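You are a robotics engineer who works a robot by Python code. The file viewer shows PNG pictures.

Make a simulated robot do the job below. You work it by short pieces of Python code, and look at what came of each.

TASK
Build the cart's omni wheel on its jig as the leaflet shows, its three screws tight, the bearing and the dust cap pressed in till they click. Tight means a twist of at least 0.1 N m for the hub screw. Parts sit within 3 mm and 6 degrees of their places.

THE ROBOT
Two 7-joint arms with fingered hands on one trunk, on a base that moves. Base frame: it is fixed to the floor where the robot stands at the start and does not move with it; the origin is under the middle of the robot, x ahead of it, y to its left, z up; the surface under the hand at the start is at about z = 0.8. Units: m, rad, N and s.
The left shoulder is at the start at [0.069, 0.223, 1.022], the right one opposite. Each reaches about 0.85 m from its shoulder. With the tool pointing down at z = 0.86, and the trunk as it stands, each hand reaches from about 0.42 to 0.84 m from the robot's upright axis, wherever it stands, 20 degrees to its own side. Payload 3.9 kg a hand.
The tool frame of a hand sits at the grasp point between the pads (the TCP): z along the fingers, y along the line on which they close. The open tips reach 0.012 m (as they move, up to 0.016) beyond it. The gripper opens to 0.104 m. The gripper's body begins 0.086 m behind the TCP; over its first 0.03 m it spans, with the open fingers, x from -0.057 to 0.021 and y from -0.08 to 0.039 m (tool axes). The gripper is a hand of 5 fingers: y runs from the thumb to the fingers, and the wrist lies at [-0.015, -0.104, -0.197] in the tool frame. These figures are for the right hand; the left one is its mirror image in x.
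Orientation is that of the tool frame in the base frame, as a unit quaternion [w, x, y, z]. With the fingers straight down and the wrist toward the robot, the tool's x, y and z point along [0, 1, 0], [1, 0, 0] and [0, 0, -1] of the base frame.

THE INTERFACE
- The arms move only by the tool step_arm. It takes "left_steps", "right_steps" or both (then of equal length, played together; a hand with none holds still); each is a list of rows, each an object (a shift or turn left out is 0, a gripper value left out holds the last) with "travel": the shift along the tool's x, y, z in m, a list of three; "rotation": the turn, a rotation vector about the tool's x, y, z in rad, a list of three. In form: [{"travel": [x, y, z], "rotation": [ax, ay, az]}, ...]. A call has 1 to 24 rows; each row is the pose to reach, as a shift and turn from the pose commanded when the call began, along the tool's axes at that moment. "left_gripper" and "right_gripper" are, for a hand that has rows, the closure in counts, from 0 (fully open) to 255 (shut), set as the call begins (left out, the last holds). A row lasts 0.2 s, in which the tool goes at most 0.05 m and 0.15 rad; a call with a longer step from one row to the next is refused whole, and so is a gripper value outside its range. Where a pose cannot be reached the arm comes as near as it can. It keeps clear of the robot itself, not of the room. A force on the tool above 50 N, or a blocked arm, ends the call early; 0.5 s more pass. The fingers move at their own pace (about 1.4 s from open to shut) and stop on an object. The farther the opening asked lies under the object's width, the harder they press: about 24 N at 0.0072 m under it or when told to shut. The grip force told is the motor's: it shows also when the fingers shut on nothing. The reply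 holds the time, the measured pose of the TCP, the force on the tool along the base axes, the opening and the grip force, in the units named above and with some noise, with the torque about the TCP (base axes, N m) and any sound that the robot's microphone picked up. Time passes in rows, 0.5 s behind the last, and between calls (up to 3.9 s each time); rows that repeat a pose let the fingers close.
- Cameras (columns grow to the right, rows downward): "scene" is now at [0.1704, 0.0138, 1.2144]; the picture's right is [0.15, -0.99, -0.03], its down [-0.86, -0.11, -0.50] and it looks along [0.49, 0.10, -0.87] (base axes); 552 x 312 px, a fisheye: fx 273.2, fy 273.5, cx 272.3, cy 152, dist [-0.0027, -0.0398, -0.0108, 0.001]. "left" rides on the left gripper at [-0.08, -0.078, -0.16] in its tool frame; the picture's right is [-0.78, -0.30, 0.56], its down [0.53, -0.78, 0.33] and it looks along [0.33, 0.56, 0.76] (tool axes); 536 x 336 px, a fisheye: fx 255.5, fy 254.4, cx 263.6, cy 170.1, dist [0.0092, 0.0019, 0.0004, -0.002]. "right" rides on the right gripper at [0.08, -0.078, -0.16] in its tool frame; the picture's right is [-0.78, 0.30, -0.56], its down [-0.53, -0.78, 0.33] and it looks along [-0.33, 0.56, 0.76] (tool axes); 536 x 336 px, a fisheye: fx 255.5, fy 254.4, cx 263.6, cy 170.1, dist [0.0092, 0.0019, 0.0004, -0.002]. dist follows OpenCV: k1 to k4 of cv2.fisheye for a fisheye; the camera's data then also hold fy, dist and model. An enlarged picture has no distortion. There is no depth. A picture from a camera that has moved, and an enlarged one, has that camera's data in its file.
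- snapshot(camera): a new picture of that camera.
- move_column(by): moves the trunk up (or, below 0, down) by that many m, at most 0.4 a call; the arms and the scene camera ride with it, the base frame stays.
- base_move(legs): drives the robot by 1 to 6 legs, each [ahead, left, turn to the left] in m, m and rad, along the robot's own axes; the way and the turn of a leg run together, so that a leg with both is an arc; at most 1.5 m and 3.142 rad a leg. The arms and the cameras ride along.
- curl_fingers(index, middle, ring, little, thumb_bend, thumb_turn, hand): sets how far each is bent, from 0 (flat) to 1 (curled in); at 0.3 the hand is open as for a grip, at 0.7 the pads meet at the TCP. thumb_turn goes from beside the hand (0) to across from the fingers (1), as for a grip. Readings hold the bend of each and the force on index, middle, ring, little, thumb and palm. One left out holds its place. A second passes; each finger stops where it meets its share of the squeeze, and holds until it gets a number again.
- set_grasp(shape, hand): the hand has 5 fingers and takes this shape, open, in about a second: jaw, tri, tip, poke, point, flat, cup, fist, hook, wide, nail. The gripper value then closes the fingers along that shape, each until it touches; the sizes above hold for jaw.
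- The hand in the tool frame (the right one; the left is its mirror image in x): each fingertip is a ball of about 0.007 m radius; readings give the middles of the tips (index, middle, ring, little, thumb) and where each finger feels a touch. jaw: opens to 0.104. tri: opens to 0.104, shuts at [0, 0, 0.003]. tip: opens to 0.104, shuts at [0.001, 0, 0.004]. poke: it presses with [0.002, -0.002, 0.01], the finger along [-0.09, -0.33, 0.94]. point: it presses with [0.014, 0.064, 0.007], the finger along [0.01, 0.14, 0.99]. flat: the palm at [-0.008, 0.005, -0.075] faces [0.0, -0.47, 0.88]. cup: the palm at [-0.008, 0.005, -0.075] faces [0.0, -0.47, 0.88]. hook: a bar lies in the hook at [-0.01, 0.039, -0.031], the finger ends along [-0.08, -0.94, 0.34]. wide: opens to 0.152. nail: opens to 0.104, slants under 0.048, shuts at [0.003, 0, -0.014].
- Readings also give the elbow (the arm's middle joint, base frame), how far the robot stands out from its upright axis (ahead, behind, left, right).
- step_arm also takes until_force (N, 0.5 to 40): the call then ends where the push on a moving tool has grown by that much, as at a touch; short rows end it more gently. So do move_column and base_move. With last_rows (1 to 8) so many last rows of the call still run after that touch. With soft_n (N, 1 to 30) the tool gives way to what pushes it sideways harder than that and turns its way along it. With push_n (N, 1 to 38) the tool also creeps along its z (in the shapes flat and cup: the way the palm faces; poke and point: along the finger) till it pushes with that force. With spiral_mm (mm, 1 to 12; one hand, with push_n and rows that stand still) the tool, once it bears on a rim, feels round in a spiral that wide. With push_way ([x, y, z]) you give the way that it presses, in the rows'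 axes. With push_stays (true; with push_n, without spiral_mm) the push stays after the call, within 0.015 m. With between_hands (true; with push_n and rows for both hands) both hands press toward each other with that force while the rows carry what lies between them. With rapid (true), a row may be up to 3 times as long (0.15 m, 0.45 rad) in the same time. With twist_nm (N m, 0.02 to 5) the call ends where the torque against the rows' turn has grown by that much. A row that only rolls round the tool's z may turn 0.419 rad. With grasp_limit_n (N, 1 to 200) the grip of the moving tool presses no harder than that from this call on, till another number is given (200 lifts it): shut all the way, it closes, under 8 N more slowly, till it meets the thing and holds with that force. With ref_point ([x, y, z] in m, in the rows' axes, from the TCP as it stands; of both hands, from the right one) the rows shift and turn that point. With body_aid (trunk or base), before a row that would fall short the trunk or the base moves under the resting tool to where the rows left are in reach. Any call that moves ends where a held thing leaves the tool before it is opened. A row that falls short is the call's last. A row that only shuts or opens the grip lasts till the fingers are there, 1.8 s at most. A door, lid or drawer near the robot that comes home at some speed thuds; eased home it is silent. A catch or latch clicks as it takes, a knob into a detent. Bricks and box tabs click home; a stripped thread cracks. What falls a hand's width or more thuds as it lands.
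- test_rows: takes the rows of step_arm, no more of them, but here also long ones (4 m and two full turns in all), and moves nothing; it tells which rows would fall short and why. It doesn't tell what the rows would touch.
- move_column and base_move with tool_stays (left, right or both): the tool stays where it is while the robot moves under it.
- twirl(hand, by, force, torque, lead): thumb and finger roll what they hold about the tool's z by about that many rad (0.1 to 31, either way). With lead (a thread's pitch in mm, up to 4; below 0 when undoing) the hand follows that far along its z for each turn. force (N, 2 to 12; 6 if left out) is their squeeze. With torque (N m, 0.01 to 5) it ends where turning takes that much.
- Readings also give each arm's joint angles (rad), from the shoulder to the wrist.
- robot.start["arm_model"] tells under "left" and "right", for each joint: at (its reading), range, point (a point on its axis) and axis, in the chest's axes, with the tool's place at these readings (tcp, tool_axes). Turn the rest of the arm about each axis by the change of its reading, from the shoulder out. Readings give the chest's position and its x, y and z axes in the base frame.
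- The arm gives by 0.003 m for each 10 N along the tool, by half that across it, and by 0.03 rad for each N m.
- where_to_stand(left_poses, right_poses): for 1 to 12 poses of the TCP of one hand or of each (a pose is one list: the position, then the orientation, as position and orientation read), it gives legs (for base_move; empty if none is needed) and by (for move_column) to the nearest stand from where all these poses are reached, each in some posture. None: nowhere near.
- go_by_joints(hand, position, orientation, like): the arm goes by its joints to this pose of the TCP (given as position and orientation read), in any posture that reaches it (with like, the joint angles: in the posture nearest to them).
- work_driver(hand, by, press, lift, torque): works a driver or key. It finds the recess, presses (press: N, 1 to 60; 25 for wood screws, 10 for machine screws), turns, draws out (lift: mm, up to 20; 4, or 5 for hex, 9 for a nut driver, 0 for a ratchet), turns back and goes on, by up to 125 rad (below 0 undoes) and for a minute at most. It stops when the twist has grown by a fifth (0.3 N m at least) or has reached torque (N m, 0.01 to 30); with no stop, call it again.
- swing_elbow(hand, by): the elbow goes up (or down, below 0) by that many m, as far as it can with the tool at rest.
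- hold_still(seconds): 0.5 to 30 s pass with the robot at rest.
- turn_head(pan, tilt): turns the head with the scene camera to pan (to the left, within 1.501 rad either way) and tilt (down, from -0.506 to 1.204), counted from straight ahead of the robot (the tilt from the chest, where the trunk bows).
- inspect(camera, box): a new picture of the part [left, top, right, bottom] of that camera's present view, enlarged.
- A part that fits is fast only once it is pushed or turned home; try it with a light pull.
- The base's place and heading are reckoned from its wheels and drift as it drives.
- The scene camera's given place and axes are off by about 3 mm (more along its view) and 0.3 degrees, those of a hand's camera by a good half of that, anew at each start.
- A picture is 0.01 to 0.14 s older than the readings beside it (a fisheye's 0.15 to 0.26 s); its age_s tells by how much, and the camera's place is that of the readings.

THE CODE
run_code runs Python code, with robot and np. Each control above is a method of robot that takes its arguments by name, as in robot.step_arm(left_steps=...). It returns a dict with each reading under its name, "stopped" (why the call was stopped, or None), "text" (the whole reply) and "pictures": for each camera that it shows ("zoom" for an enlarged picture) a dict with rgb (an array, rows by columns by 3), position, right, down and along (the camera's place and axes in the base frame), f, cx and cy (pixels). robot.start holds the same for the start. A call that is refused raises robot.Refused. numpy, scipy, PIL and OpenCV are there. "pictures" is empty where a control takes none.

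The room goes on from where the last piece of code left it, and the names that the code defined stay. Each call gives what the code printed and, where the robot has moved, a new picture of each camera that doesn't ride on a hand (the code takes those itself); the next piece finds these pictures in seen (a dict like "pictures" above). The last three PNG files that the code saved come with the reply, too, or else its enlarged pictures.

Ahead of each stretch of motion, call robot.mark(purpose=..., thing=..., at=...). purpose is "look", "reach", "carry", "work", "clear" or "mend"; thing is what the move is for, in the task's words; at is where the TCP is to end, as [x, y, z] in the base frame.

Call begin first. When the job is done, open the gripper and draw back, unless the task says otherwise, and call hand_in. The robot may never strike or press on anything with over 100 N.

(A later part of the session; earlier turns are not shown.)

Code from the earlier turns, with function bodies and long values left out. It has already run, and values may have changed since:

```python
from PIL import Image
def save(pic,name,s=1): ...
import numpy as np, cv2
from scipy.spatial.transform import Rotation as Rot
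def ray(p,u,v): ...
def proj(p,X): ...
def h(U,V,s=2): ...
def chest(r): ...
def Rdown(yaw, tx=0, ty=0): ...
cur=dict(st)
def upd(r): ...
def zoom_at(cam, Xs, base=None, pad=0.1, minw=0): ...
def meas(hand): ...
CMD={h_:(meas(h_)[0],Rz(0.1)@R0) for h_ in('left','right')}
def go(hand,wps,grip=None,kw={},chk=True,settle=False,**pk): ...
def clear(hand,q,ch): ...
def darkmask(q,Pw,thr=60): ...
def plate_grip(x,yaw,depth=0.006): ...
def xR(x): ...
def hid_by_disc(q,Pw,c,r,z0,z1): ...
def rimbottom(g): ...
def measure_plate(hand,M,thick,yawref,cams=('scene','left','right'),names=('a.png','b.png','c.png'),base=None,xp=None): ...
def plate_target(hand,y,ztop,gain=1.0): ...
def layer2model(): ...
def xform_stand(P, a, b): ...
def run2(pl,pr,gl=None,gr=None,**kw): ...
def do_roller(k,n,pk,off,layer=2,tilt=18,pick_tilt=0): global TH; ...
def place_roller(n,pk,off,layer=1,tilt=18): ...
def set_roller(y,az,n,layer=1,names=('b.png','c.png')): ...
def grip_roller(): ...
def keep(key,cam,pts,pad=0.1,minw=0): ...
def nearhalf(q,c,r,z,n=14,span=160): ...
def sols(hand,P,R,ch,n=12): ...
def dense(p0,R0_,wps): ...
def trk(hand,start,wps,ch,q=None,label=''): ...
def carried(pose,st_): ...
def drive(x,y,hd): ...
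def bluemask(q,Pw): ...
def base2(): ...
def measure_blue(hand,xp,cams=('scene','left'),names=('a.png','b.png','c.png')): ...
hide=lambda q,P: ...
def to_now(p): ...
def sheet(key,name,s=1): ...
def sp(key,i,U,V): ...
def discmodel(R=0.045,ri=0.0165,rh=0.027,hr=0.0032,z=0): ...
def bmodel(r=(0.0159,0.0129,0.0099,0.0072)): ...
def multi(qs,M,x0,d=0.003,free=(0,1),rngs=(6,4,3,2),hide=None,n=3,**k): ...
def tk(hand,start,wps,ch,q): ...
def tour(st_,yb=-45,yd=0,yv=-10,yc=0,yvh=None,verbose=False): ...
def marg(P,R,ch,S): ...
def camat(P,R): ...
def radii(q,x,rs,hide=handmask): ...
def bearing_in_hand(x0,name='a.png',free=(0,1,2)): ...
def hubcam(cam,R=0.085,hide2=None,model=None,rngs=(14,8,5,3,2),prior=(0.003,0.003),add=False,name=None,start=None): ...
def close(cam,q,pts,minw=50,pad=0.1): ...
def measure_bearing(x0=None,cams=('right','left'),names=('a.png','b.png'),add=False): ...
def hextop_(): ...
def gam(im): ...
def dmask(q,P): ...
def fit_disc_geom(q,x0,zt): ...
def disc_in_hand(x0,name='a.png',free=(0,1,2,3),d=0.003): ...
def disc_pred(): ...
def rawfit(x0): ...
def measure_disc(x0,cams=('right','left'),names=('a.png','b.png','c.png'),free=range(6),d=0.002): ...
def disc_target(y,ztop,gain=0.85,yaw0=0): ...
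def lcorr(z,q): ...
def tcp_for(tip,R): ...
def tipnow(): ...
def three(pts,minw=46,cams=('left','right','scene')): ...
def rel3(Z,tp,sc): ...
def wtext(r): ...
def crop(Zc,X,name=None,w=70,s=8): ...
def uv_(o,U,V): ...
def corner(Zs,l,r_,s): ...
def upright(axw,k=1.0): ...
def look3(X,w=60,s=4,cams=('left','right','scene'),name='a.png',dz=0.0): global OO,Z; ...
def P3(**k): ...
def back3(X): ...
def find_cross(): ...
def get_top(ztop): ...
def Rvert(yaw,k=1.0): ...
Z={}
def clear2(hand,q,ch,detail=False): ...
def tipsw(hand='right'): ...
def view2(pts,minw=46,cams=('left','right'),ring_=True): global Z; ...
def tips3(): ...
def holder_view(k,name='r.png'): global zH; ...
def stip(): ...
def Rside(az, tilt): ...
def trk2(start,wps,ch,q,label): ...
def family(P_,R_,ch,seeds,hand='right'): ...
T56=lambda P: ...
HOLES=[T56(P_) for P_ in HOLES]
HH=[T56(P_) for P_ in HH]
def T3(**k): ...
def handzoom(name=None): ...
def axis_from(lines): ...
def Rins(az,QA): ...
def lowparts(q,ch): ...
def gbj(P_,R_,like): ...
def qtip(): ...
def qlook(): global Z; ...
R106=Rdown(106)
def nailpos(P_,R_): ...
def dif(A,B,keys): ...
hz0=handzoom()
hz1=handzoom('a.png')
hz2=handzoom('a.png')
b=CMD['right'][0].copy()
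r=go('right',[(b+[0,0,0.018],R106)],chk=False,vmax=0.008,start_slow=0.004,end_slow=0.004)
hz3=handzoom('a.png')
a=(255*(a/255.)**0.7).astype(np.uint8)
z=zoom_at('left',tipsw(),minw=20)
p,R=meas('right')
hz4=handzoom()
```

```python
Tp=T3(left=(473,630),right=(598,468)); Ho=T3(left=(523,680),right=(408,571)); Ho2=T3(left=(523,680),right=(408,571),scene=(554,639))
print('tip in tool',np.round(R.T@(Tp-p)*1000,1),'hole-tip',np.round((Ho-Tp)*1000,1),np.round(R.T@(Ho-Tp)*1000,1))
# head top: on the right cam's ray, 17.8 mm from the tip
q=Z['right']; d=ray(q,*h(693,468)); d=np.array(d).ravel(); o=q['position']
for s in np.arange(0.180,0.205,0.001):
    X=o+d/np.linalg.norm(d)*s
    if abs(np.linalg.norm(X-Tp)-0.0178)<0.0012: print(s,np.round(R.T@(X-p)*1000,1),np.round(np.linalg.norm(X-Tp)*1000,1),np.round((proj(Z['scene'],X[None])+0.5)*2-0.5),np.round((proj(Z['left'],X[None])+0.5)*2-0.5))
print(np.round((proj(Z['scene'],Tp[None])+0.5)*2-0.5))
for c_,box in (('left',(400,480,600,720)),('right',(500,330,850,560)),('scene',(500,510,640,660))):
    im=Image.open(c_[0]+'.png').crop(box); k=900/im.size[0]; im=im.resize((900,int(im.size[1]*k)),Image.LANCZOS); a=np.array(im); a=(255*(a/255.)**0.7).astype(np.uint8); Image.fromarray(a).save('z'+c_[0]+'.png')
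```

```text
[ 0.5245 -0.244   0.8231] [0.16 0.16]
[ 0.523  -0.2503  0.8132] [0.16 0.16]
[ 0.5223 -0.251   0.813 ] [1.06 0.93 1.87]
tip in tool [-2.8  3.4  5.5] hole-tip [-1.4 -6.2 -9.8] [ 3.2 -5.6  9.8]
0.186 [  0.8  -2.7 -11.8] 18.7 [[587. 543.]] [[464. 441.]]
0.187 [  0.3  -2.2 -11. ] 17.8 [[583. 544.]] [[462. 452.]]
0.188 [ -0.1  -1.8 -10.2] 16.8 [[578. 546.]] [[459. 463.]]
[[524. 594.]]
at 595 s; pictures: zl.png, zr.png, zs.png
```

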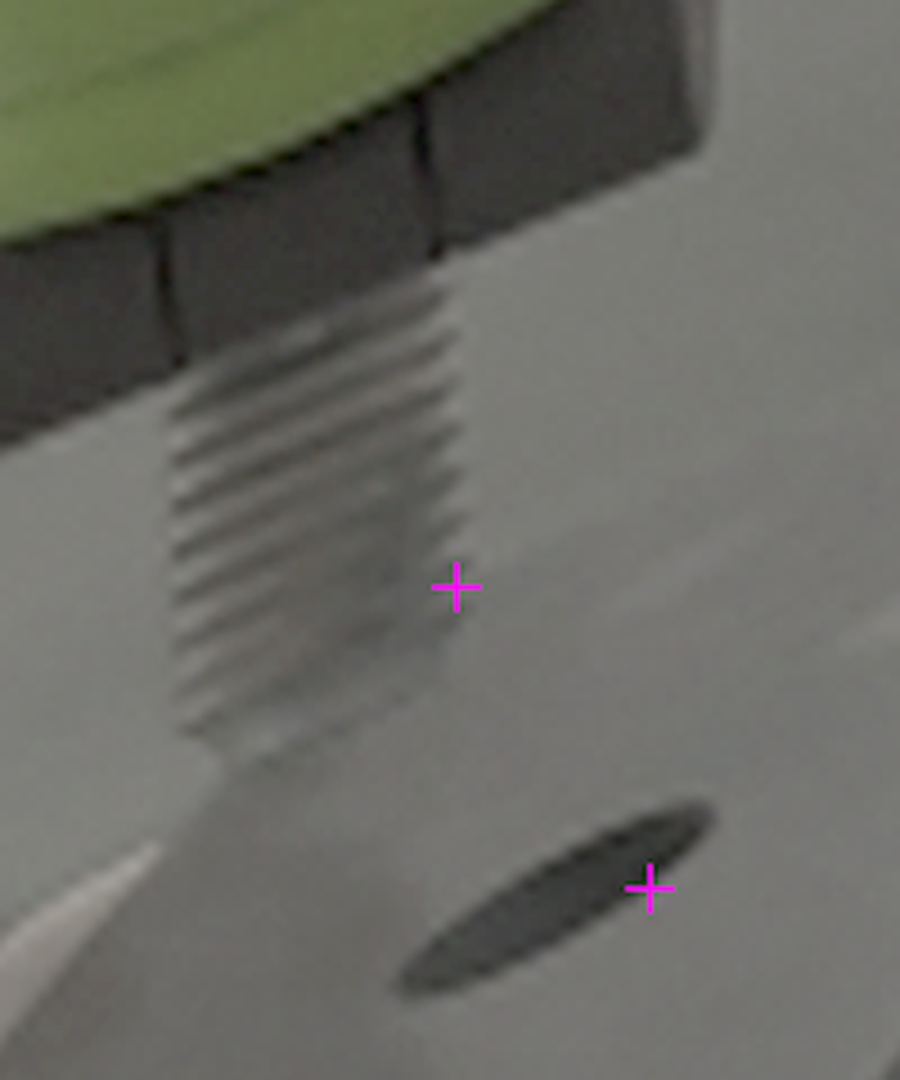

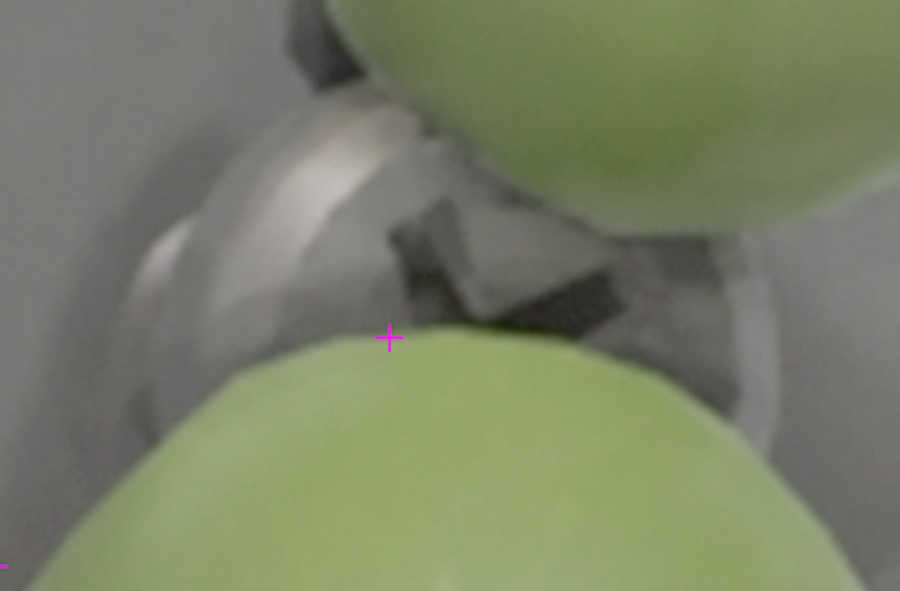

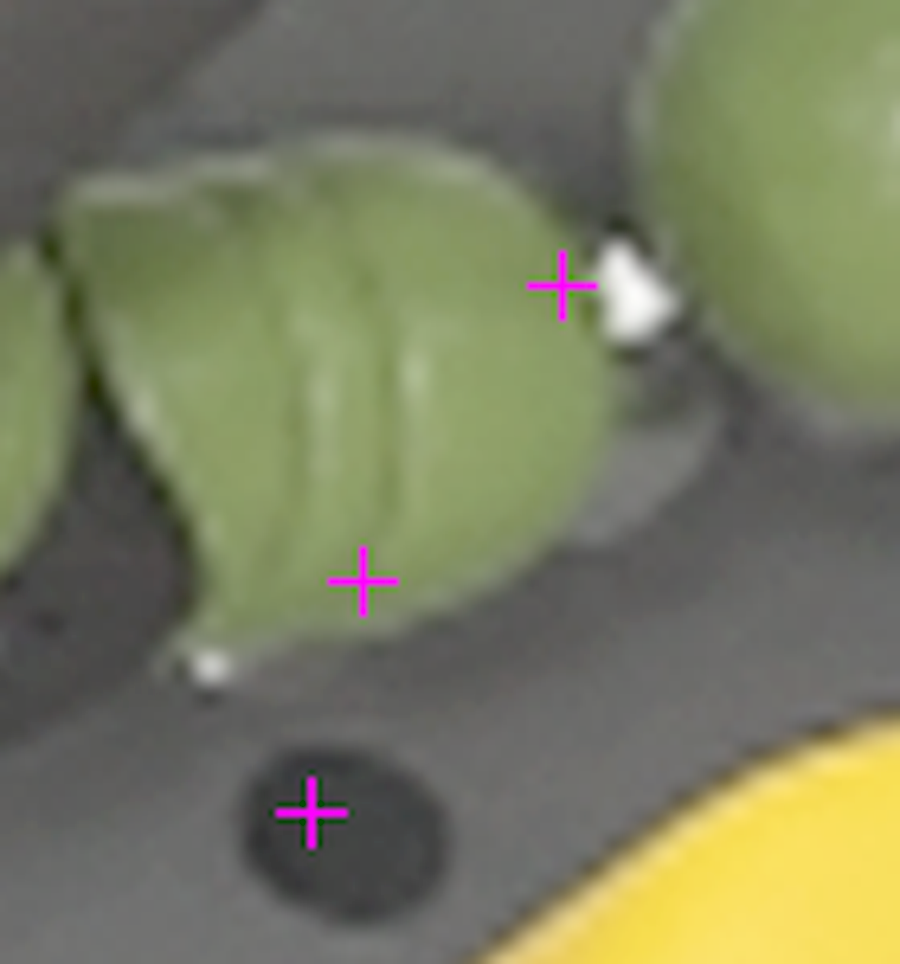

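```python
r=upd(robot.hold_still(seconds=2)); print(r['clock'],r['right_finger forces'],r['right_touch'],r['right_fingertips'],r['right_grip_width'],r.get('heard'))
hz5=handzoom()
a=np.hstack([hz3['rgb'][60:260,260:460],hz4['rgb'][60:260,260:460],hz5['rgb'][60:260,260:460]])
a=(255*(a/255.)**0.6).astype(np.uint8)
Image.fromarray(a).resize((1500,500),Image.LANCZOS).save('b.png')
view2(np.array([p+R@[0.002,-0.0025,-0.010],p+R@[0.0,-0.0025,0.007],HH[2]]),minw=24,cams=('left','right'))
```

```text
597.1 [7.3, 0.0, 0.0, 0.0, 4.9, 0.0] [[0.0021, 0.003, -0.0092], None, None, None, [0.0008, -0.008, -0.0083]] [[0.0043, 0.0068, -0.0137], [-0.0081, -0.0036, -0.0573], [-0.0253, -0.0044, -0.0648], [-0.0369, -0.0062, -0.0689], [0.0019, -0.0116, -0.015]] 0.0035 None
left [[483.0, 449.0], [501.0, 610.0], [544.0, 677.0]]
right [[650.0, 461.0], [496.0, 551.0], [374.0, 565.0]]
at 597 s; pictures: scene, b.png, l.png, r.png
```

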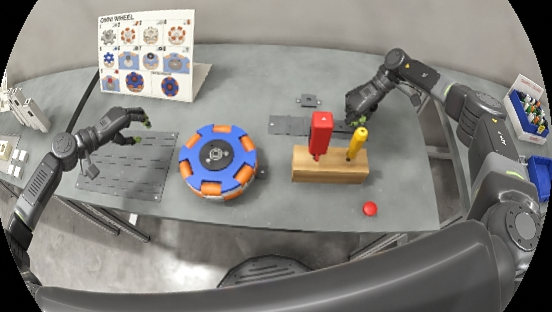

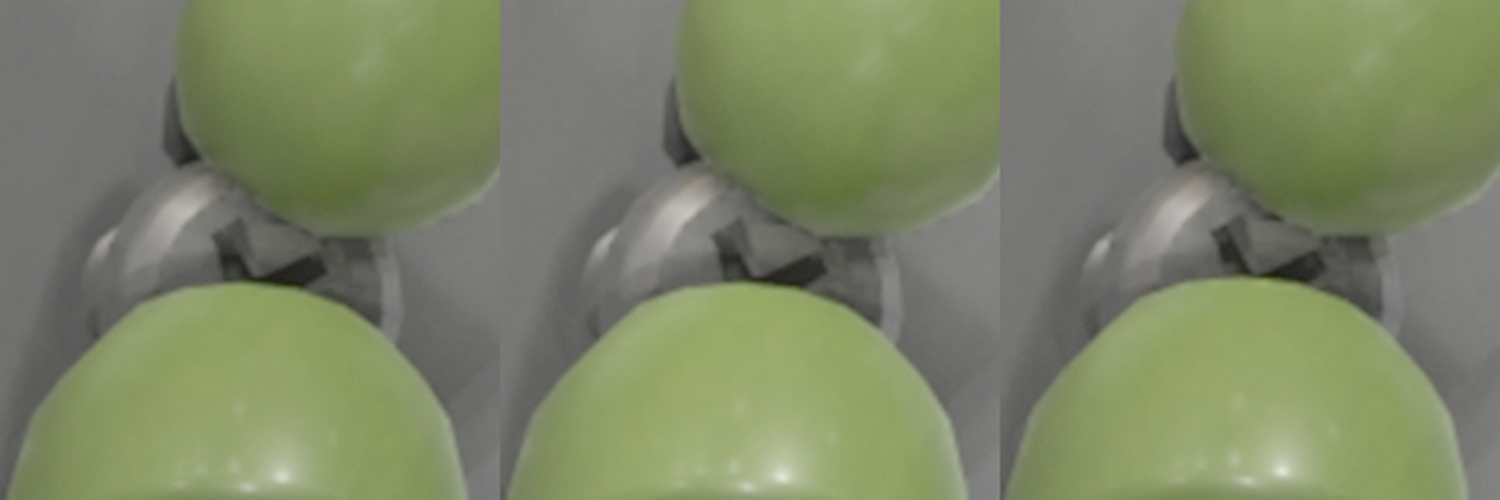

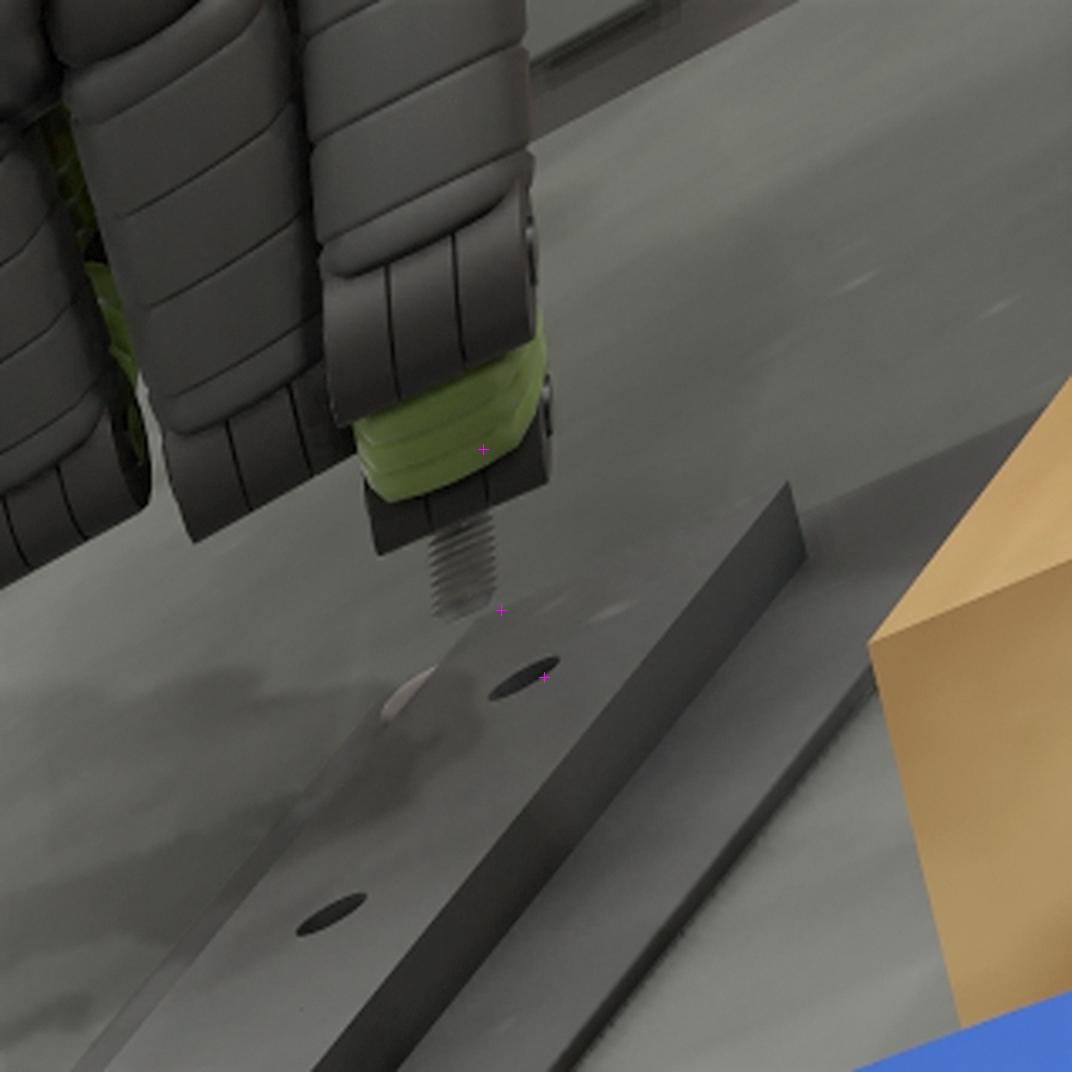

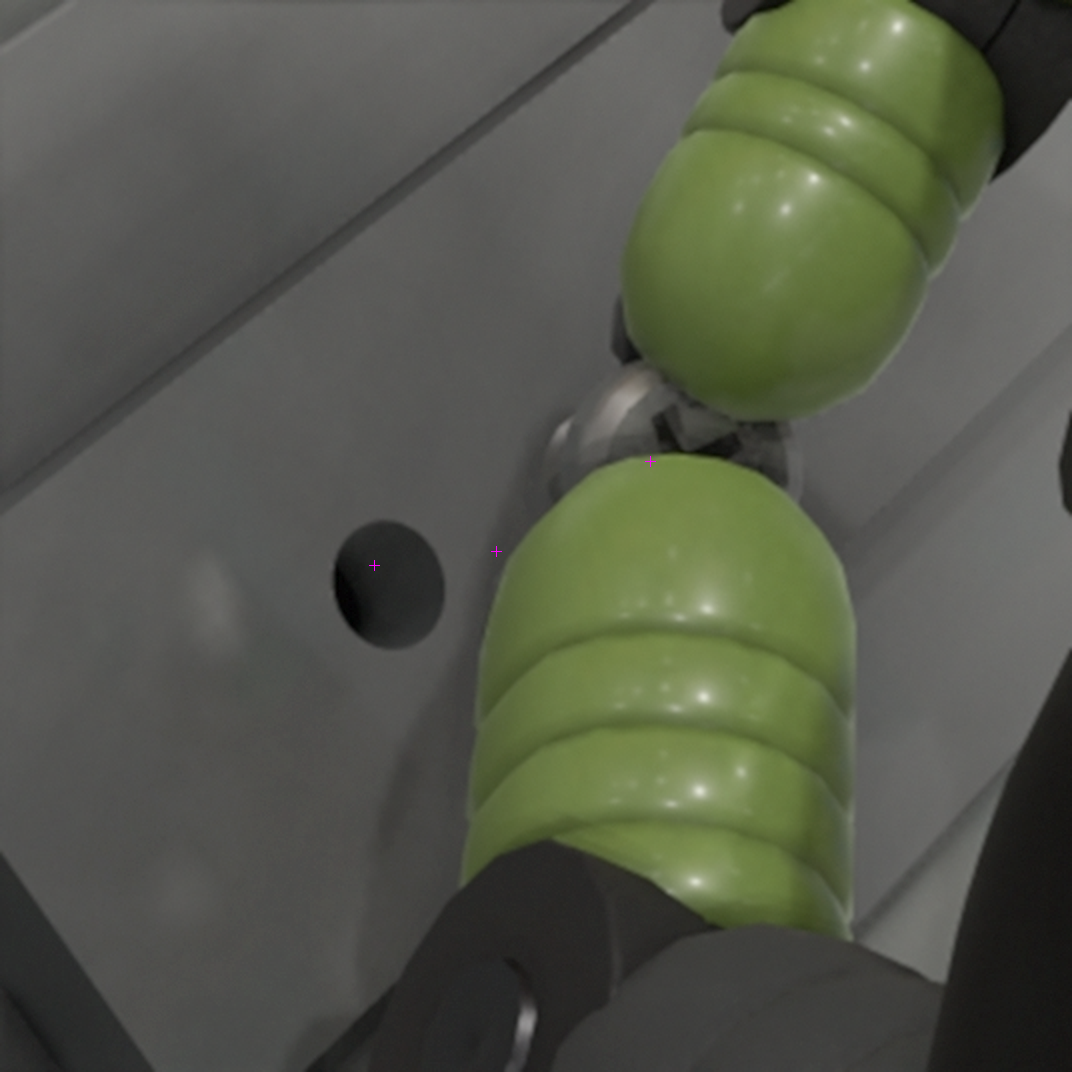

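```python
p,R=meas('right')
Tp=T3(left=(465,603),right=(596,468)); Ho=T3(left=(524,678),right=(389,585))
q=Z['right']
# express in the tool frame through the right camera's own pose
Rc=np.c_[q['right'],q['down'],q['along']]
print('tip in tool',np.round(R.T@(Tp-p)*1000,1),'hole-tip',np.round((Ho-Tp)*1000,1))
d=np.array(ray(q,*h(695,466))).ravel(); o=q['position']
for s in np.arange(0.180,0.205,0.001):
    X=o+d/np.linalg.norm(d)*s
    if abs(np.linalg.norm(X-Tp)-0.0178)<0.0012: print(s,np.round(R.T@(X-p)*1000,1),np.round(np.linalg.norm(X-Tp)*1000,1),np.round((proj(Z['left'],X[None])+0.5)*2-0.5), np.round(R.T@(Tp-X)/np.linalg.norm(X-Tp),3))
print(np.round((proj(Z['left'],np.array([Tp,Tp+[0,0,0.01]]))+0.5)*2-0.5))
im=Image.open('l.png').crop((400,480,560,640)).resize((960,960),Image.LANCZOS); im.save('zl.png')
```

```text
[ 0.5243 -0.2453  0.8256] [0.47 0.47]
[ 0.523  -0.2513  0.813 ] [0.36 0.36]
tip in tool [-2.1  2.   3. ] hole-tip [ -1.3  -6.  -12.6]
0.183 [  2.   -3.9 -14.3] 18.7 [[470. 409.]] [-0.221  0.315  0.923]
0.184 [  1.6  -3.4 -13.5] 17.7 [[467. 420.]] [-0.21   0.309  0.928]
0.185 [  1.2  -3.  -12.7] 16.8 [[465. 431.]] [-0.198  0.302  0.933]
[[470. 602.]
 [446. 515.]]
at 597 s; pictures: zl.png
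```

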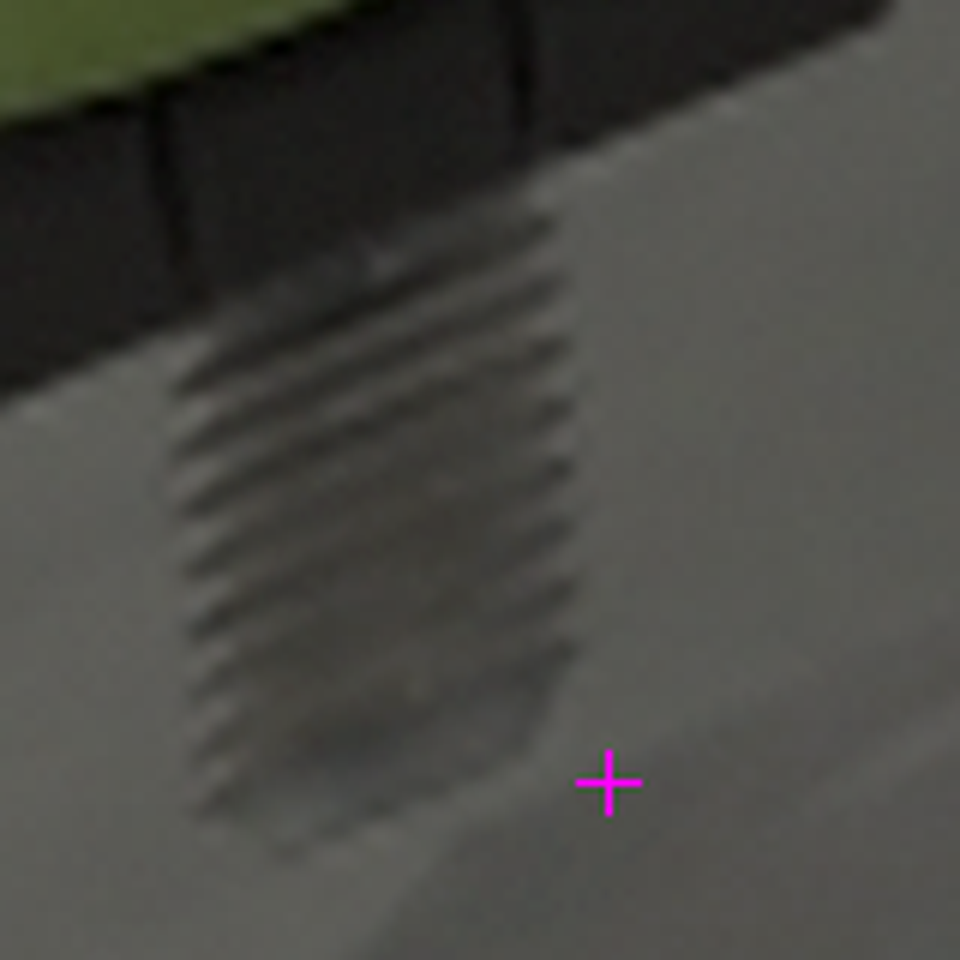

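```python
ds=np.array([-0.21,0.29,0.934]); ds/=np.linalg.norm(ds)
STIP=np.array([-0.0018,0.0018,0.0035])
def Rtilt(yaw,d,frac=1.0):
    ax=np.cross(d,[0,0,1.]); ang=np.arcsin(np.linalg.norm(ax))*frac
    return Rdown(yaw)@Rot.from_rotvec(ax/np.linalg.norm(ax)*ang).as_matrix()
b=CMD['right'][0].copy()
for yaw in (85,95,106,120):
    Rt=Rtilt(yaw,ds); hov=HOLES[1]+[0,0,0.012]-Rt@STIP
    wps=[(b+[0.005,0.01,0.04],R106,0.02),(b+[0.025,0.07,0.11],R106),(np.array([0.52,0.06,0.95]),Rtilt((yaw+106)/2,ds,0.7)),(hov+[0,0,0.025],Rt,0.02),(hov,Rt)]
    print(yaw,np.round(Rt@ds,3)); trk2(CMD['right'],wps,chest(cur),np.array(cur['right_joint angles']),'c3')
view2(np.array([p+R@[0.002,0.02,-0.015]]),minw=24,cams=('left','scene'))
```

```text
85 [-0.  0. -1.]
   c3         err 0.0000 marg 0.25 clear 62 fing [ 1.37  0.09 -1.74  1.12 -1.33  1.06  2.74] [ 0.37 -0.15  1.19]
95 [-0.  0. -1.]
   c3         err 0.0000 marg 0.45 clear 62 fing [ 1.36  0.05 -1.72  1.04 -1.3   1.15  2.53] [ 0.37 -0.14  1.19]
106 [-0.  0. -1.]
   c3         err 0.0000 marg 0.39 clear 62 fing [ 1.35 -0.01 -1.71  0.95 -1.27  1.24  2.31] [ 0.37 -0.12  1.19]
120 [ 0. -0. -1.]
   c3         err 0.0000 marg 0.32 clear 61 fing [ 1.34 -0.08 -1.7   0.85 -1.26  1.35  2.06] [ 0.37 -0.1   1.19]
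left [[509.0, 585.0]]
scene [[570.0, 587.0]]
at 597 s; pictures: l.png, s.png
```

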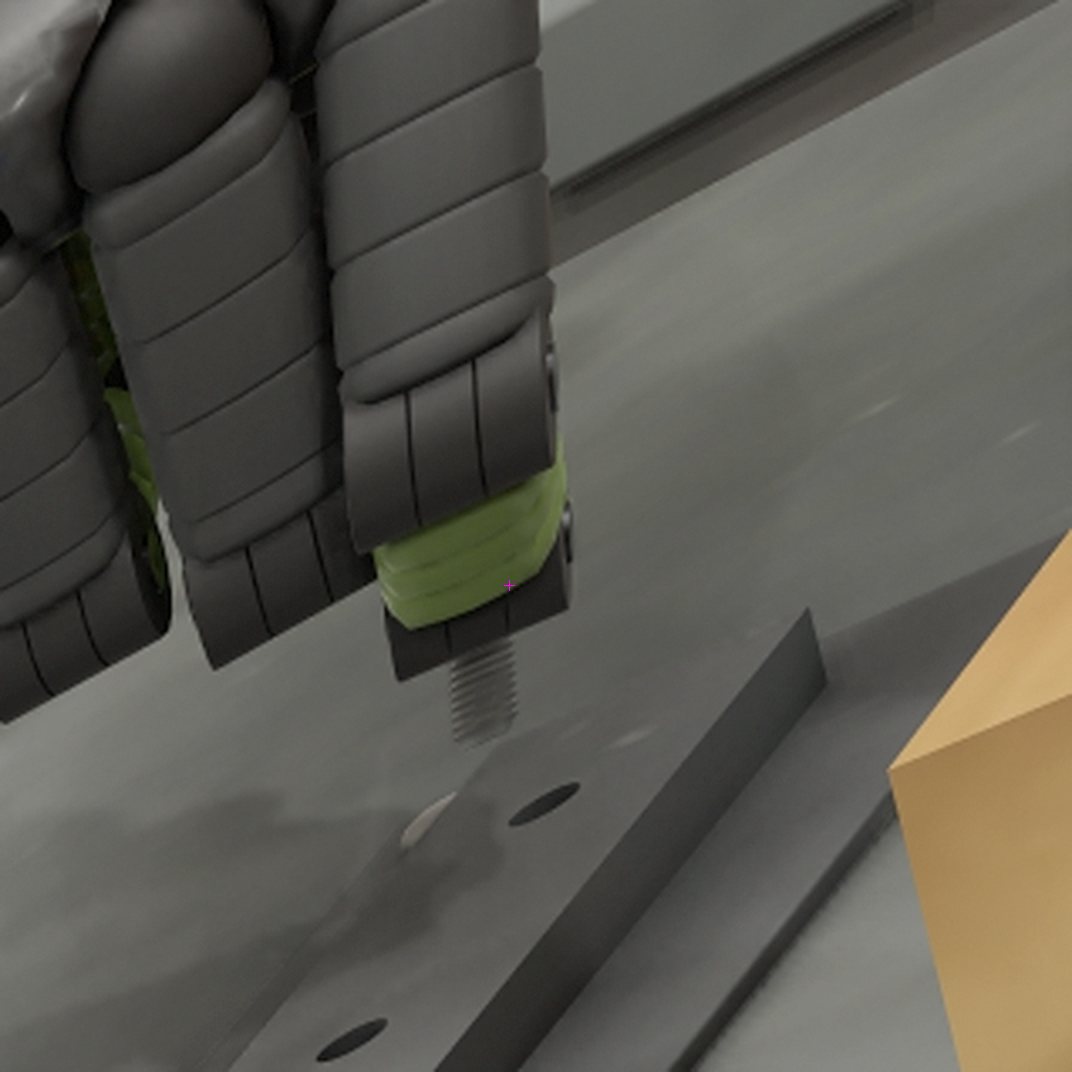

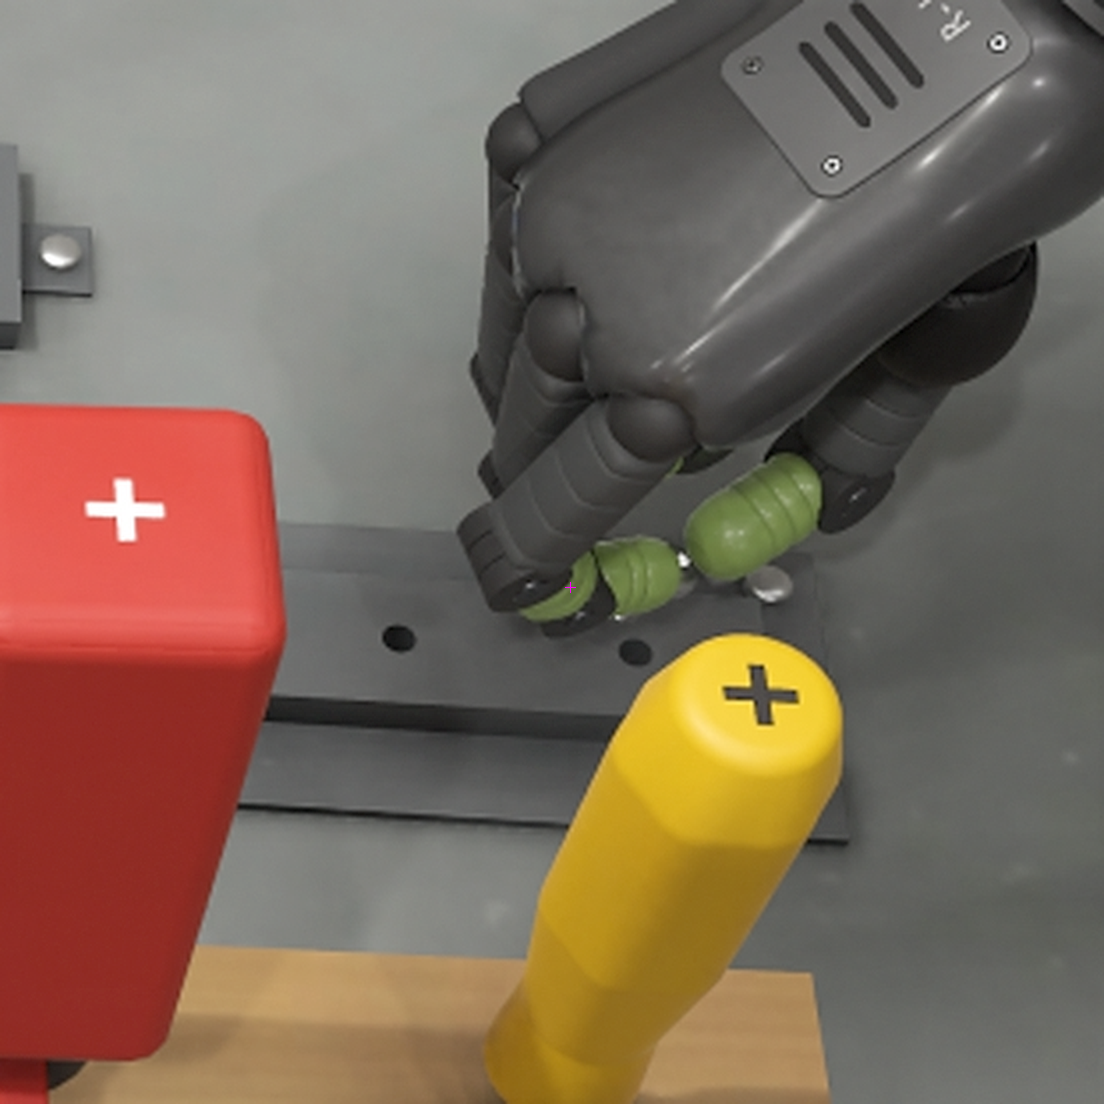

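```python
K=T3(left=(568,528),scene=(580,618)); Kt=R.T@(K-p); print('DIP cap',np.round(Kt*1000,1))
K2=T3(left=(550,375),scene=(530,590)); K2t=R.T@(K2-p); print('PIP cap',np.round(K2t*1000,1))
for frac in (1,0.8,0.6):
    Rt=Rtilt(106,ds,frac); dn=Rt.T@[0,0,-1]
    print(frac,'knuckle gap',np.round(((STIP-(Kt+[-0.018,0,0]))@dn-0.008)*1000,1),' middle PIP',np.round(((STIP-(K2t+[-0.038,-0.004,0.008]))@dn-0.009)*1000,1),' little',np.round(((STIP-(K2t+[-0.068,-0.012,0.0]))@dn-0.009)*1000,1))
```

```text
[ 0.5084 -0.2285  0.8457] [1.25 1.25]
DIP cap [  8.4  22.7 -17.1]
[ 0.5025 -0.2126  0.8648] [1.36 1.36]
PIP cap [  9.6  39.6 -36.1]
1 knuckle gap 3.5  middle PIP 5.1  little 8.6
0.8 knuckle gap 5.5  middle PIP 8.9  little 13.3
0.6 knuckle gap 7.4  middle PIP 12.5  little 17.9
at 597 s; pictures: none, as the robot has not moved
```

```python
Rt=Rtilt(88,ds,0.75); hov=HOLES[1]+[-0.0006,-0.0004,0.011]-Rt@STIP
wps=[(b+[0.005,0.01,0.04],R106,0.02),(b+[0.025,0.07,0.11],R106),(np.array([0.52,0.06,0.95]),Rtilt(96,ds,0.5)),(hov+[0,0,0.022],Rt,0.02),(hov,Rt)]
trk2(CMD['right'],wps,chest(cur),np.array(cur['right_joint angles']),'c3')
robot.mark(purpose='carry',thing='third screw',at=[float(v) for v in hov])
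r=go('right',wps,chk=False,settle=True,vmax=0.036,start_slow=0.005,end_slow=0.006,acc=0.009)
print(r['stopped'],r['right_touch'],r.get('heard'))
p,R=meas('right'); tipw=p+R@STIP
view2(np.array([tipw,HOLES[1],tipw+[0,0,0.016]]),minw=30,cams=('left','right','scene'))
```

```text
c3         err 0.0000 marg 0.30 clear 62 fing [ 1.36  0.15 -1.74  1.21 -1.37  0.99  2.7 ] [ 0.37 -0.17  1.19]
right t 602.1 pos [0.4582 0.156  0.8998] err [-0.2  1.3 -1.6] [ 1. -2.  5.] F [-1.3, -0.9, -0.3] w 0.0031 ff [8.0, 0.1, 0.0, 0.0, 3.7, 0.0] 
None [[0.0024, 0.0022, -0.0093], None, None, None, [0.0014, -0.0069, -0.0085]] None
left [[597.0, 627.0], [646.0, 754.0], [494.0, 391.0]]
right [[488.0, 497.0], [434.0, 533.0], [601.0, 469.0]]
scene [[576.0, 608.0], [592.0, 635.0], [557.0, 554.0]]
at 602 s; pictures: scene, l.png, r.png, s.png
```

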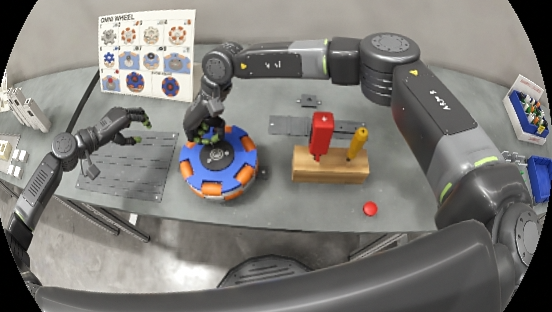

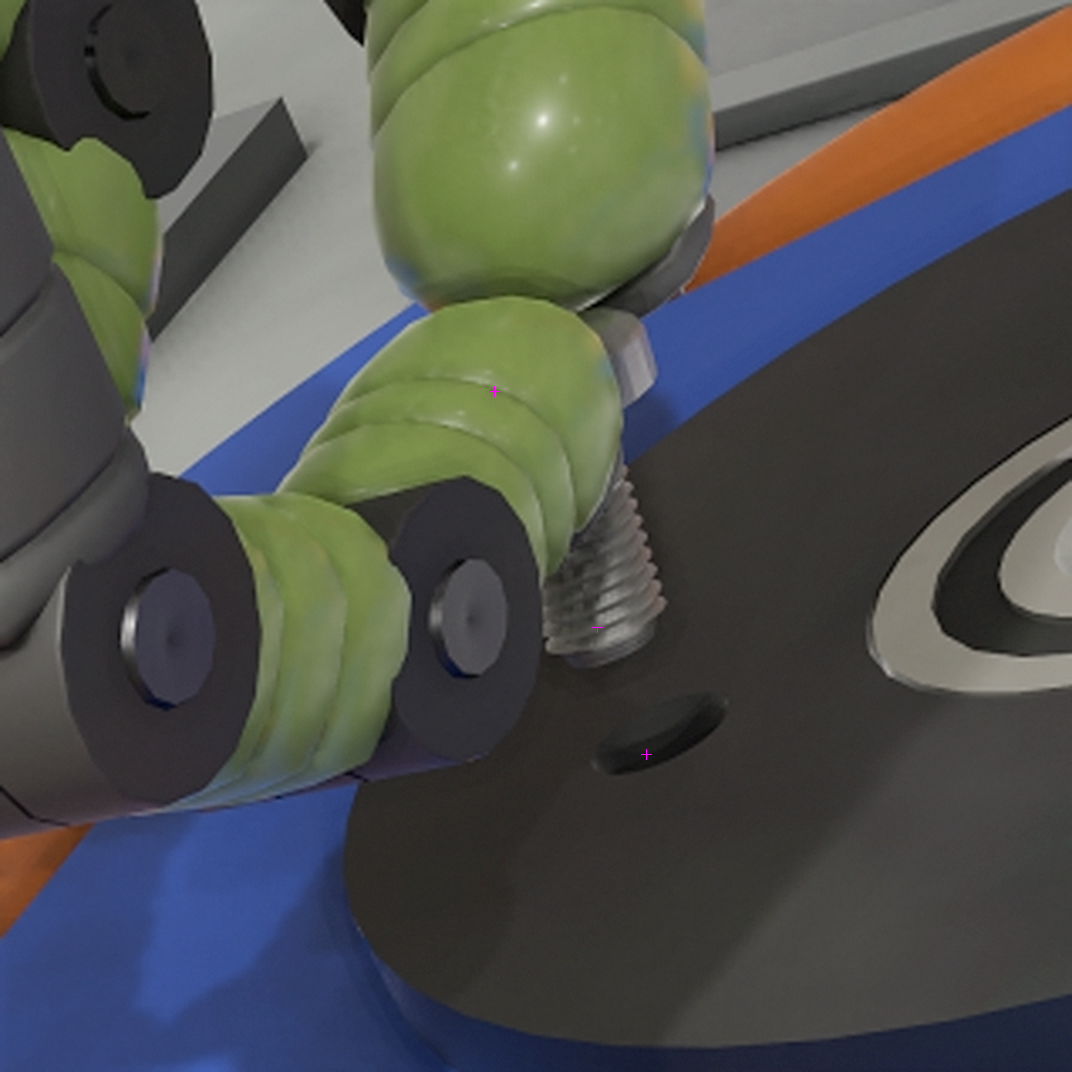

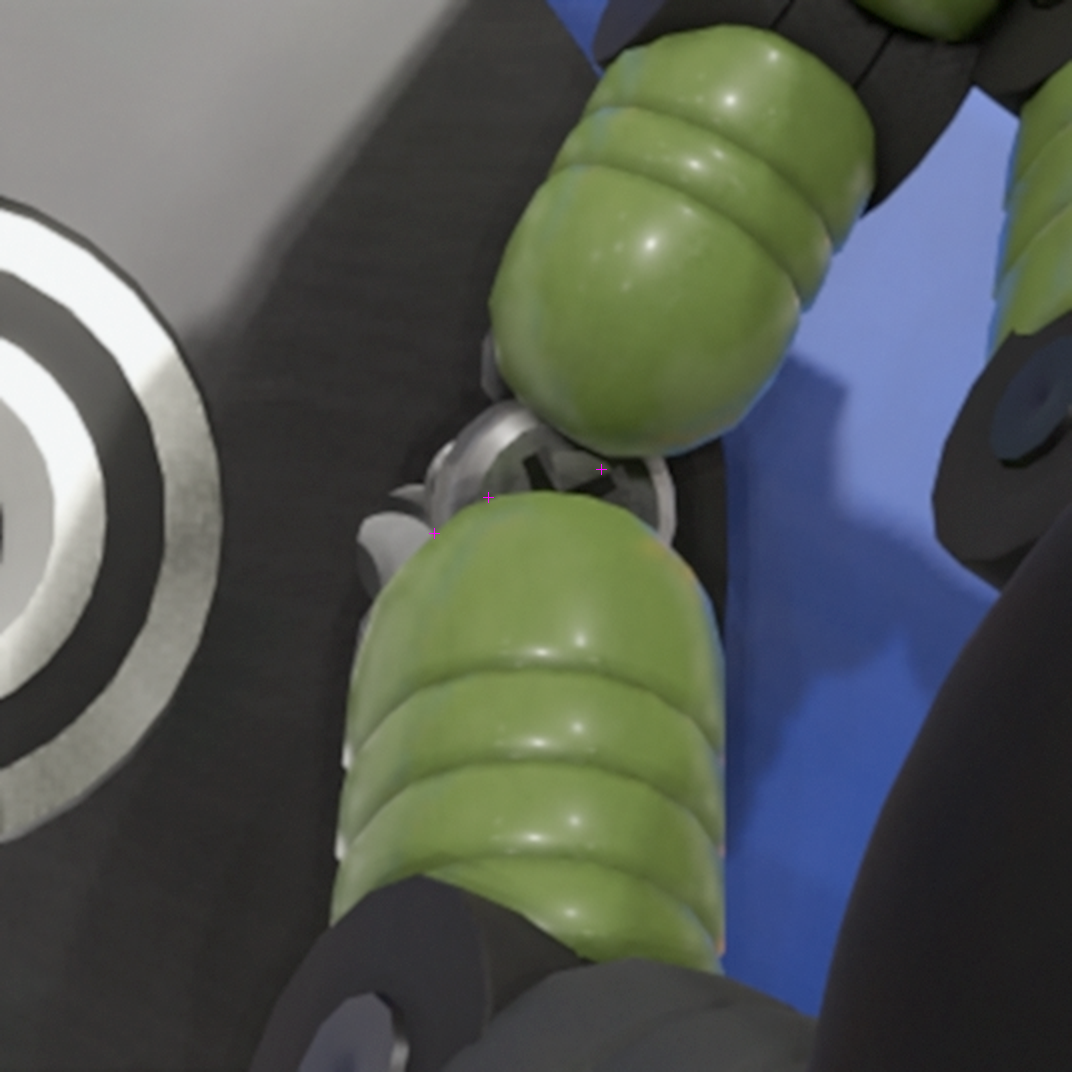

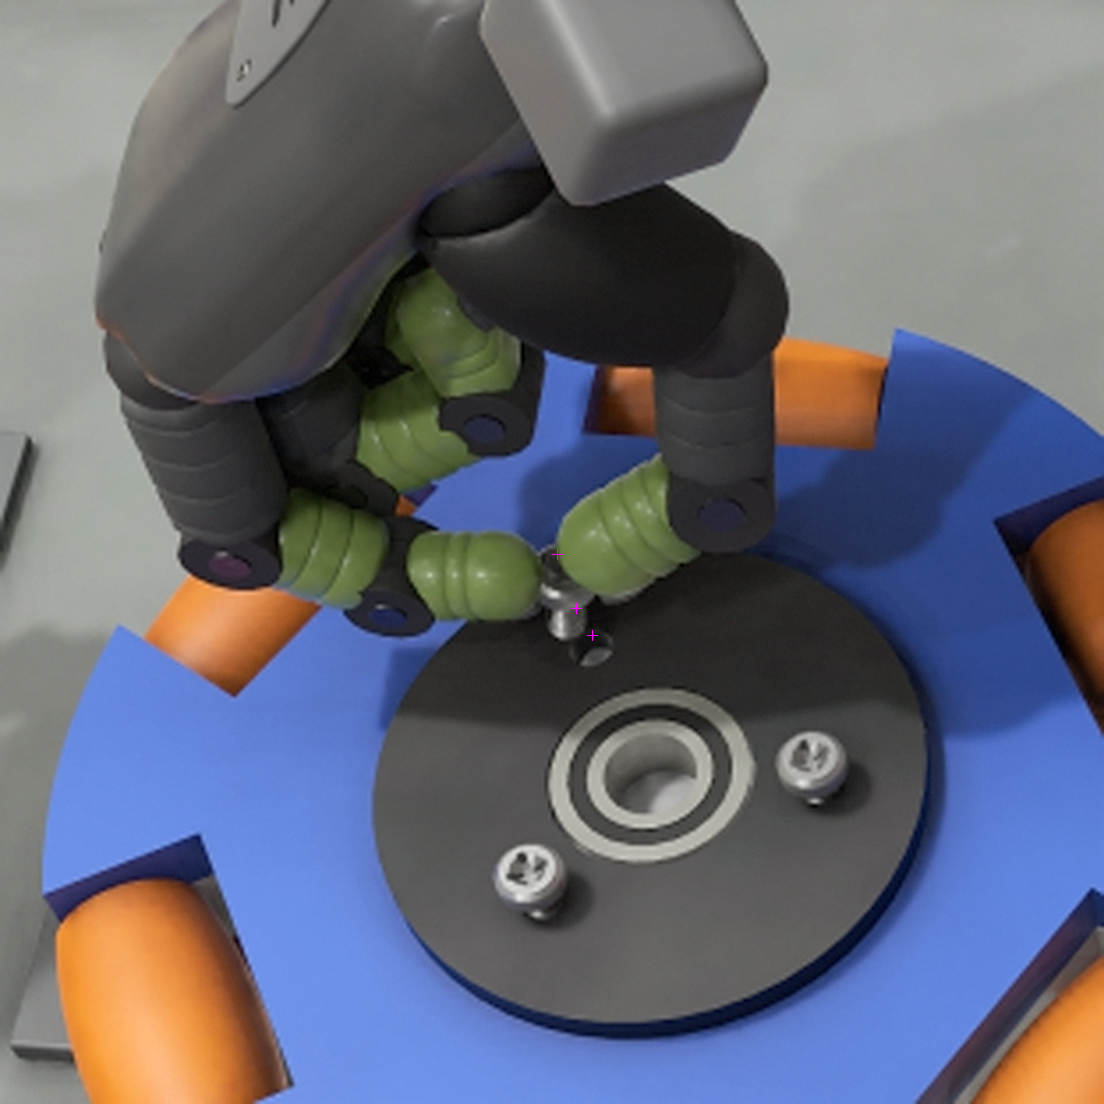

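```python
A=dict(left=(611,641),right=(470,503),scene=(570,627)); B=dict(left=(660,733),right=(420,552),scene=(592,648))
for ks in (('left','right','scene'),('left','right'),('left','scene')): print(ks,np.round(dif(A,B,ks)*1000,1))
Ho=T3(**B); Tp=T3(**A); Hd=T3(right=(568,503),scene=(560,575)); print(np.round((Hd-Tp)*1000,1))
```

```text
('left', 'right', 'scene') [ 0.6 -1.9 -7.8]
('left', 'right') [ 0.6 -1.8 -7.7]
('left', 'scene') [ 0.6 -2.1 -7.8]
[0.459  0.1554 0.8865] [0.64 0.98 1.47]
[0.4584 0.1574 0.8943] [0.72 1.05 1.55]
[0.4614 0.1575 0.9026] [0.63 0.63]
[3.  0.2 8.3]
at 602 s; pictures: none, as the robot has not moved
```

```python
K=T3(left=(472,617),scene=(387,615)); K2=T3(left=(175,637),scene=(230,565))
for nm,k in (('DIP',K),('PIP',K2)): print(nm,'far side bottom above tip mm',np.round(((k+R@[-0.018,0,0])[2]-0.007-Tp[2])*1000,1))
Rt2=Rtilt(88,ds,0.88)
tip_cmd=CMD['right'][0]+Rt@STIP
tgt=tip_cmd+[0.0007,-0.0022,-0.0058]-Rt2@STIP
r=go('right',[(tgt,Rt2)],chk=False,settle=True,vmax=0.007,start_slow=0.005,end_slow=0.004)
print(r['right_touch'])
view2(np.array([Ho+[0,0,0.002],Ho]),minw=30,cams=('left','scene'))
```

```text
[0.4512 0.1832 0.9125] [0.68 0.68]
[0.4532 0.2037 0.9273] [0.64 0.64]
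DIP far side bottom above tip mm 8.4
PIP far side bottom above tip mm 23.2
right t 603.1 pos [0.4592 0.1525 0.8956] err [ 0.  -0.2 -0.1] [-2.  1. -2.] F [0.6, -0.7, 0.2] w 0.0031 ff [7.9, 0.0, 0.0, 0.0, 3.6, 0.0] 
[[0.0018, 0.0028, -0.0091], None, None, None, [0.0014, -0.0062, -0.0077]]
left [[547.0, 548.0], [559.0, 575.0]]
scene [[561.0, 587.0], [563.0, 593.0]]
at 603 s; pictures: scene, l.png, s.png
```

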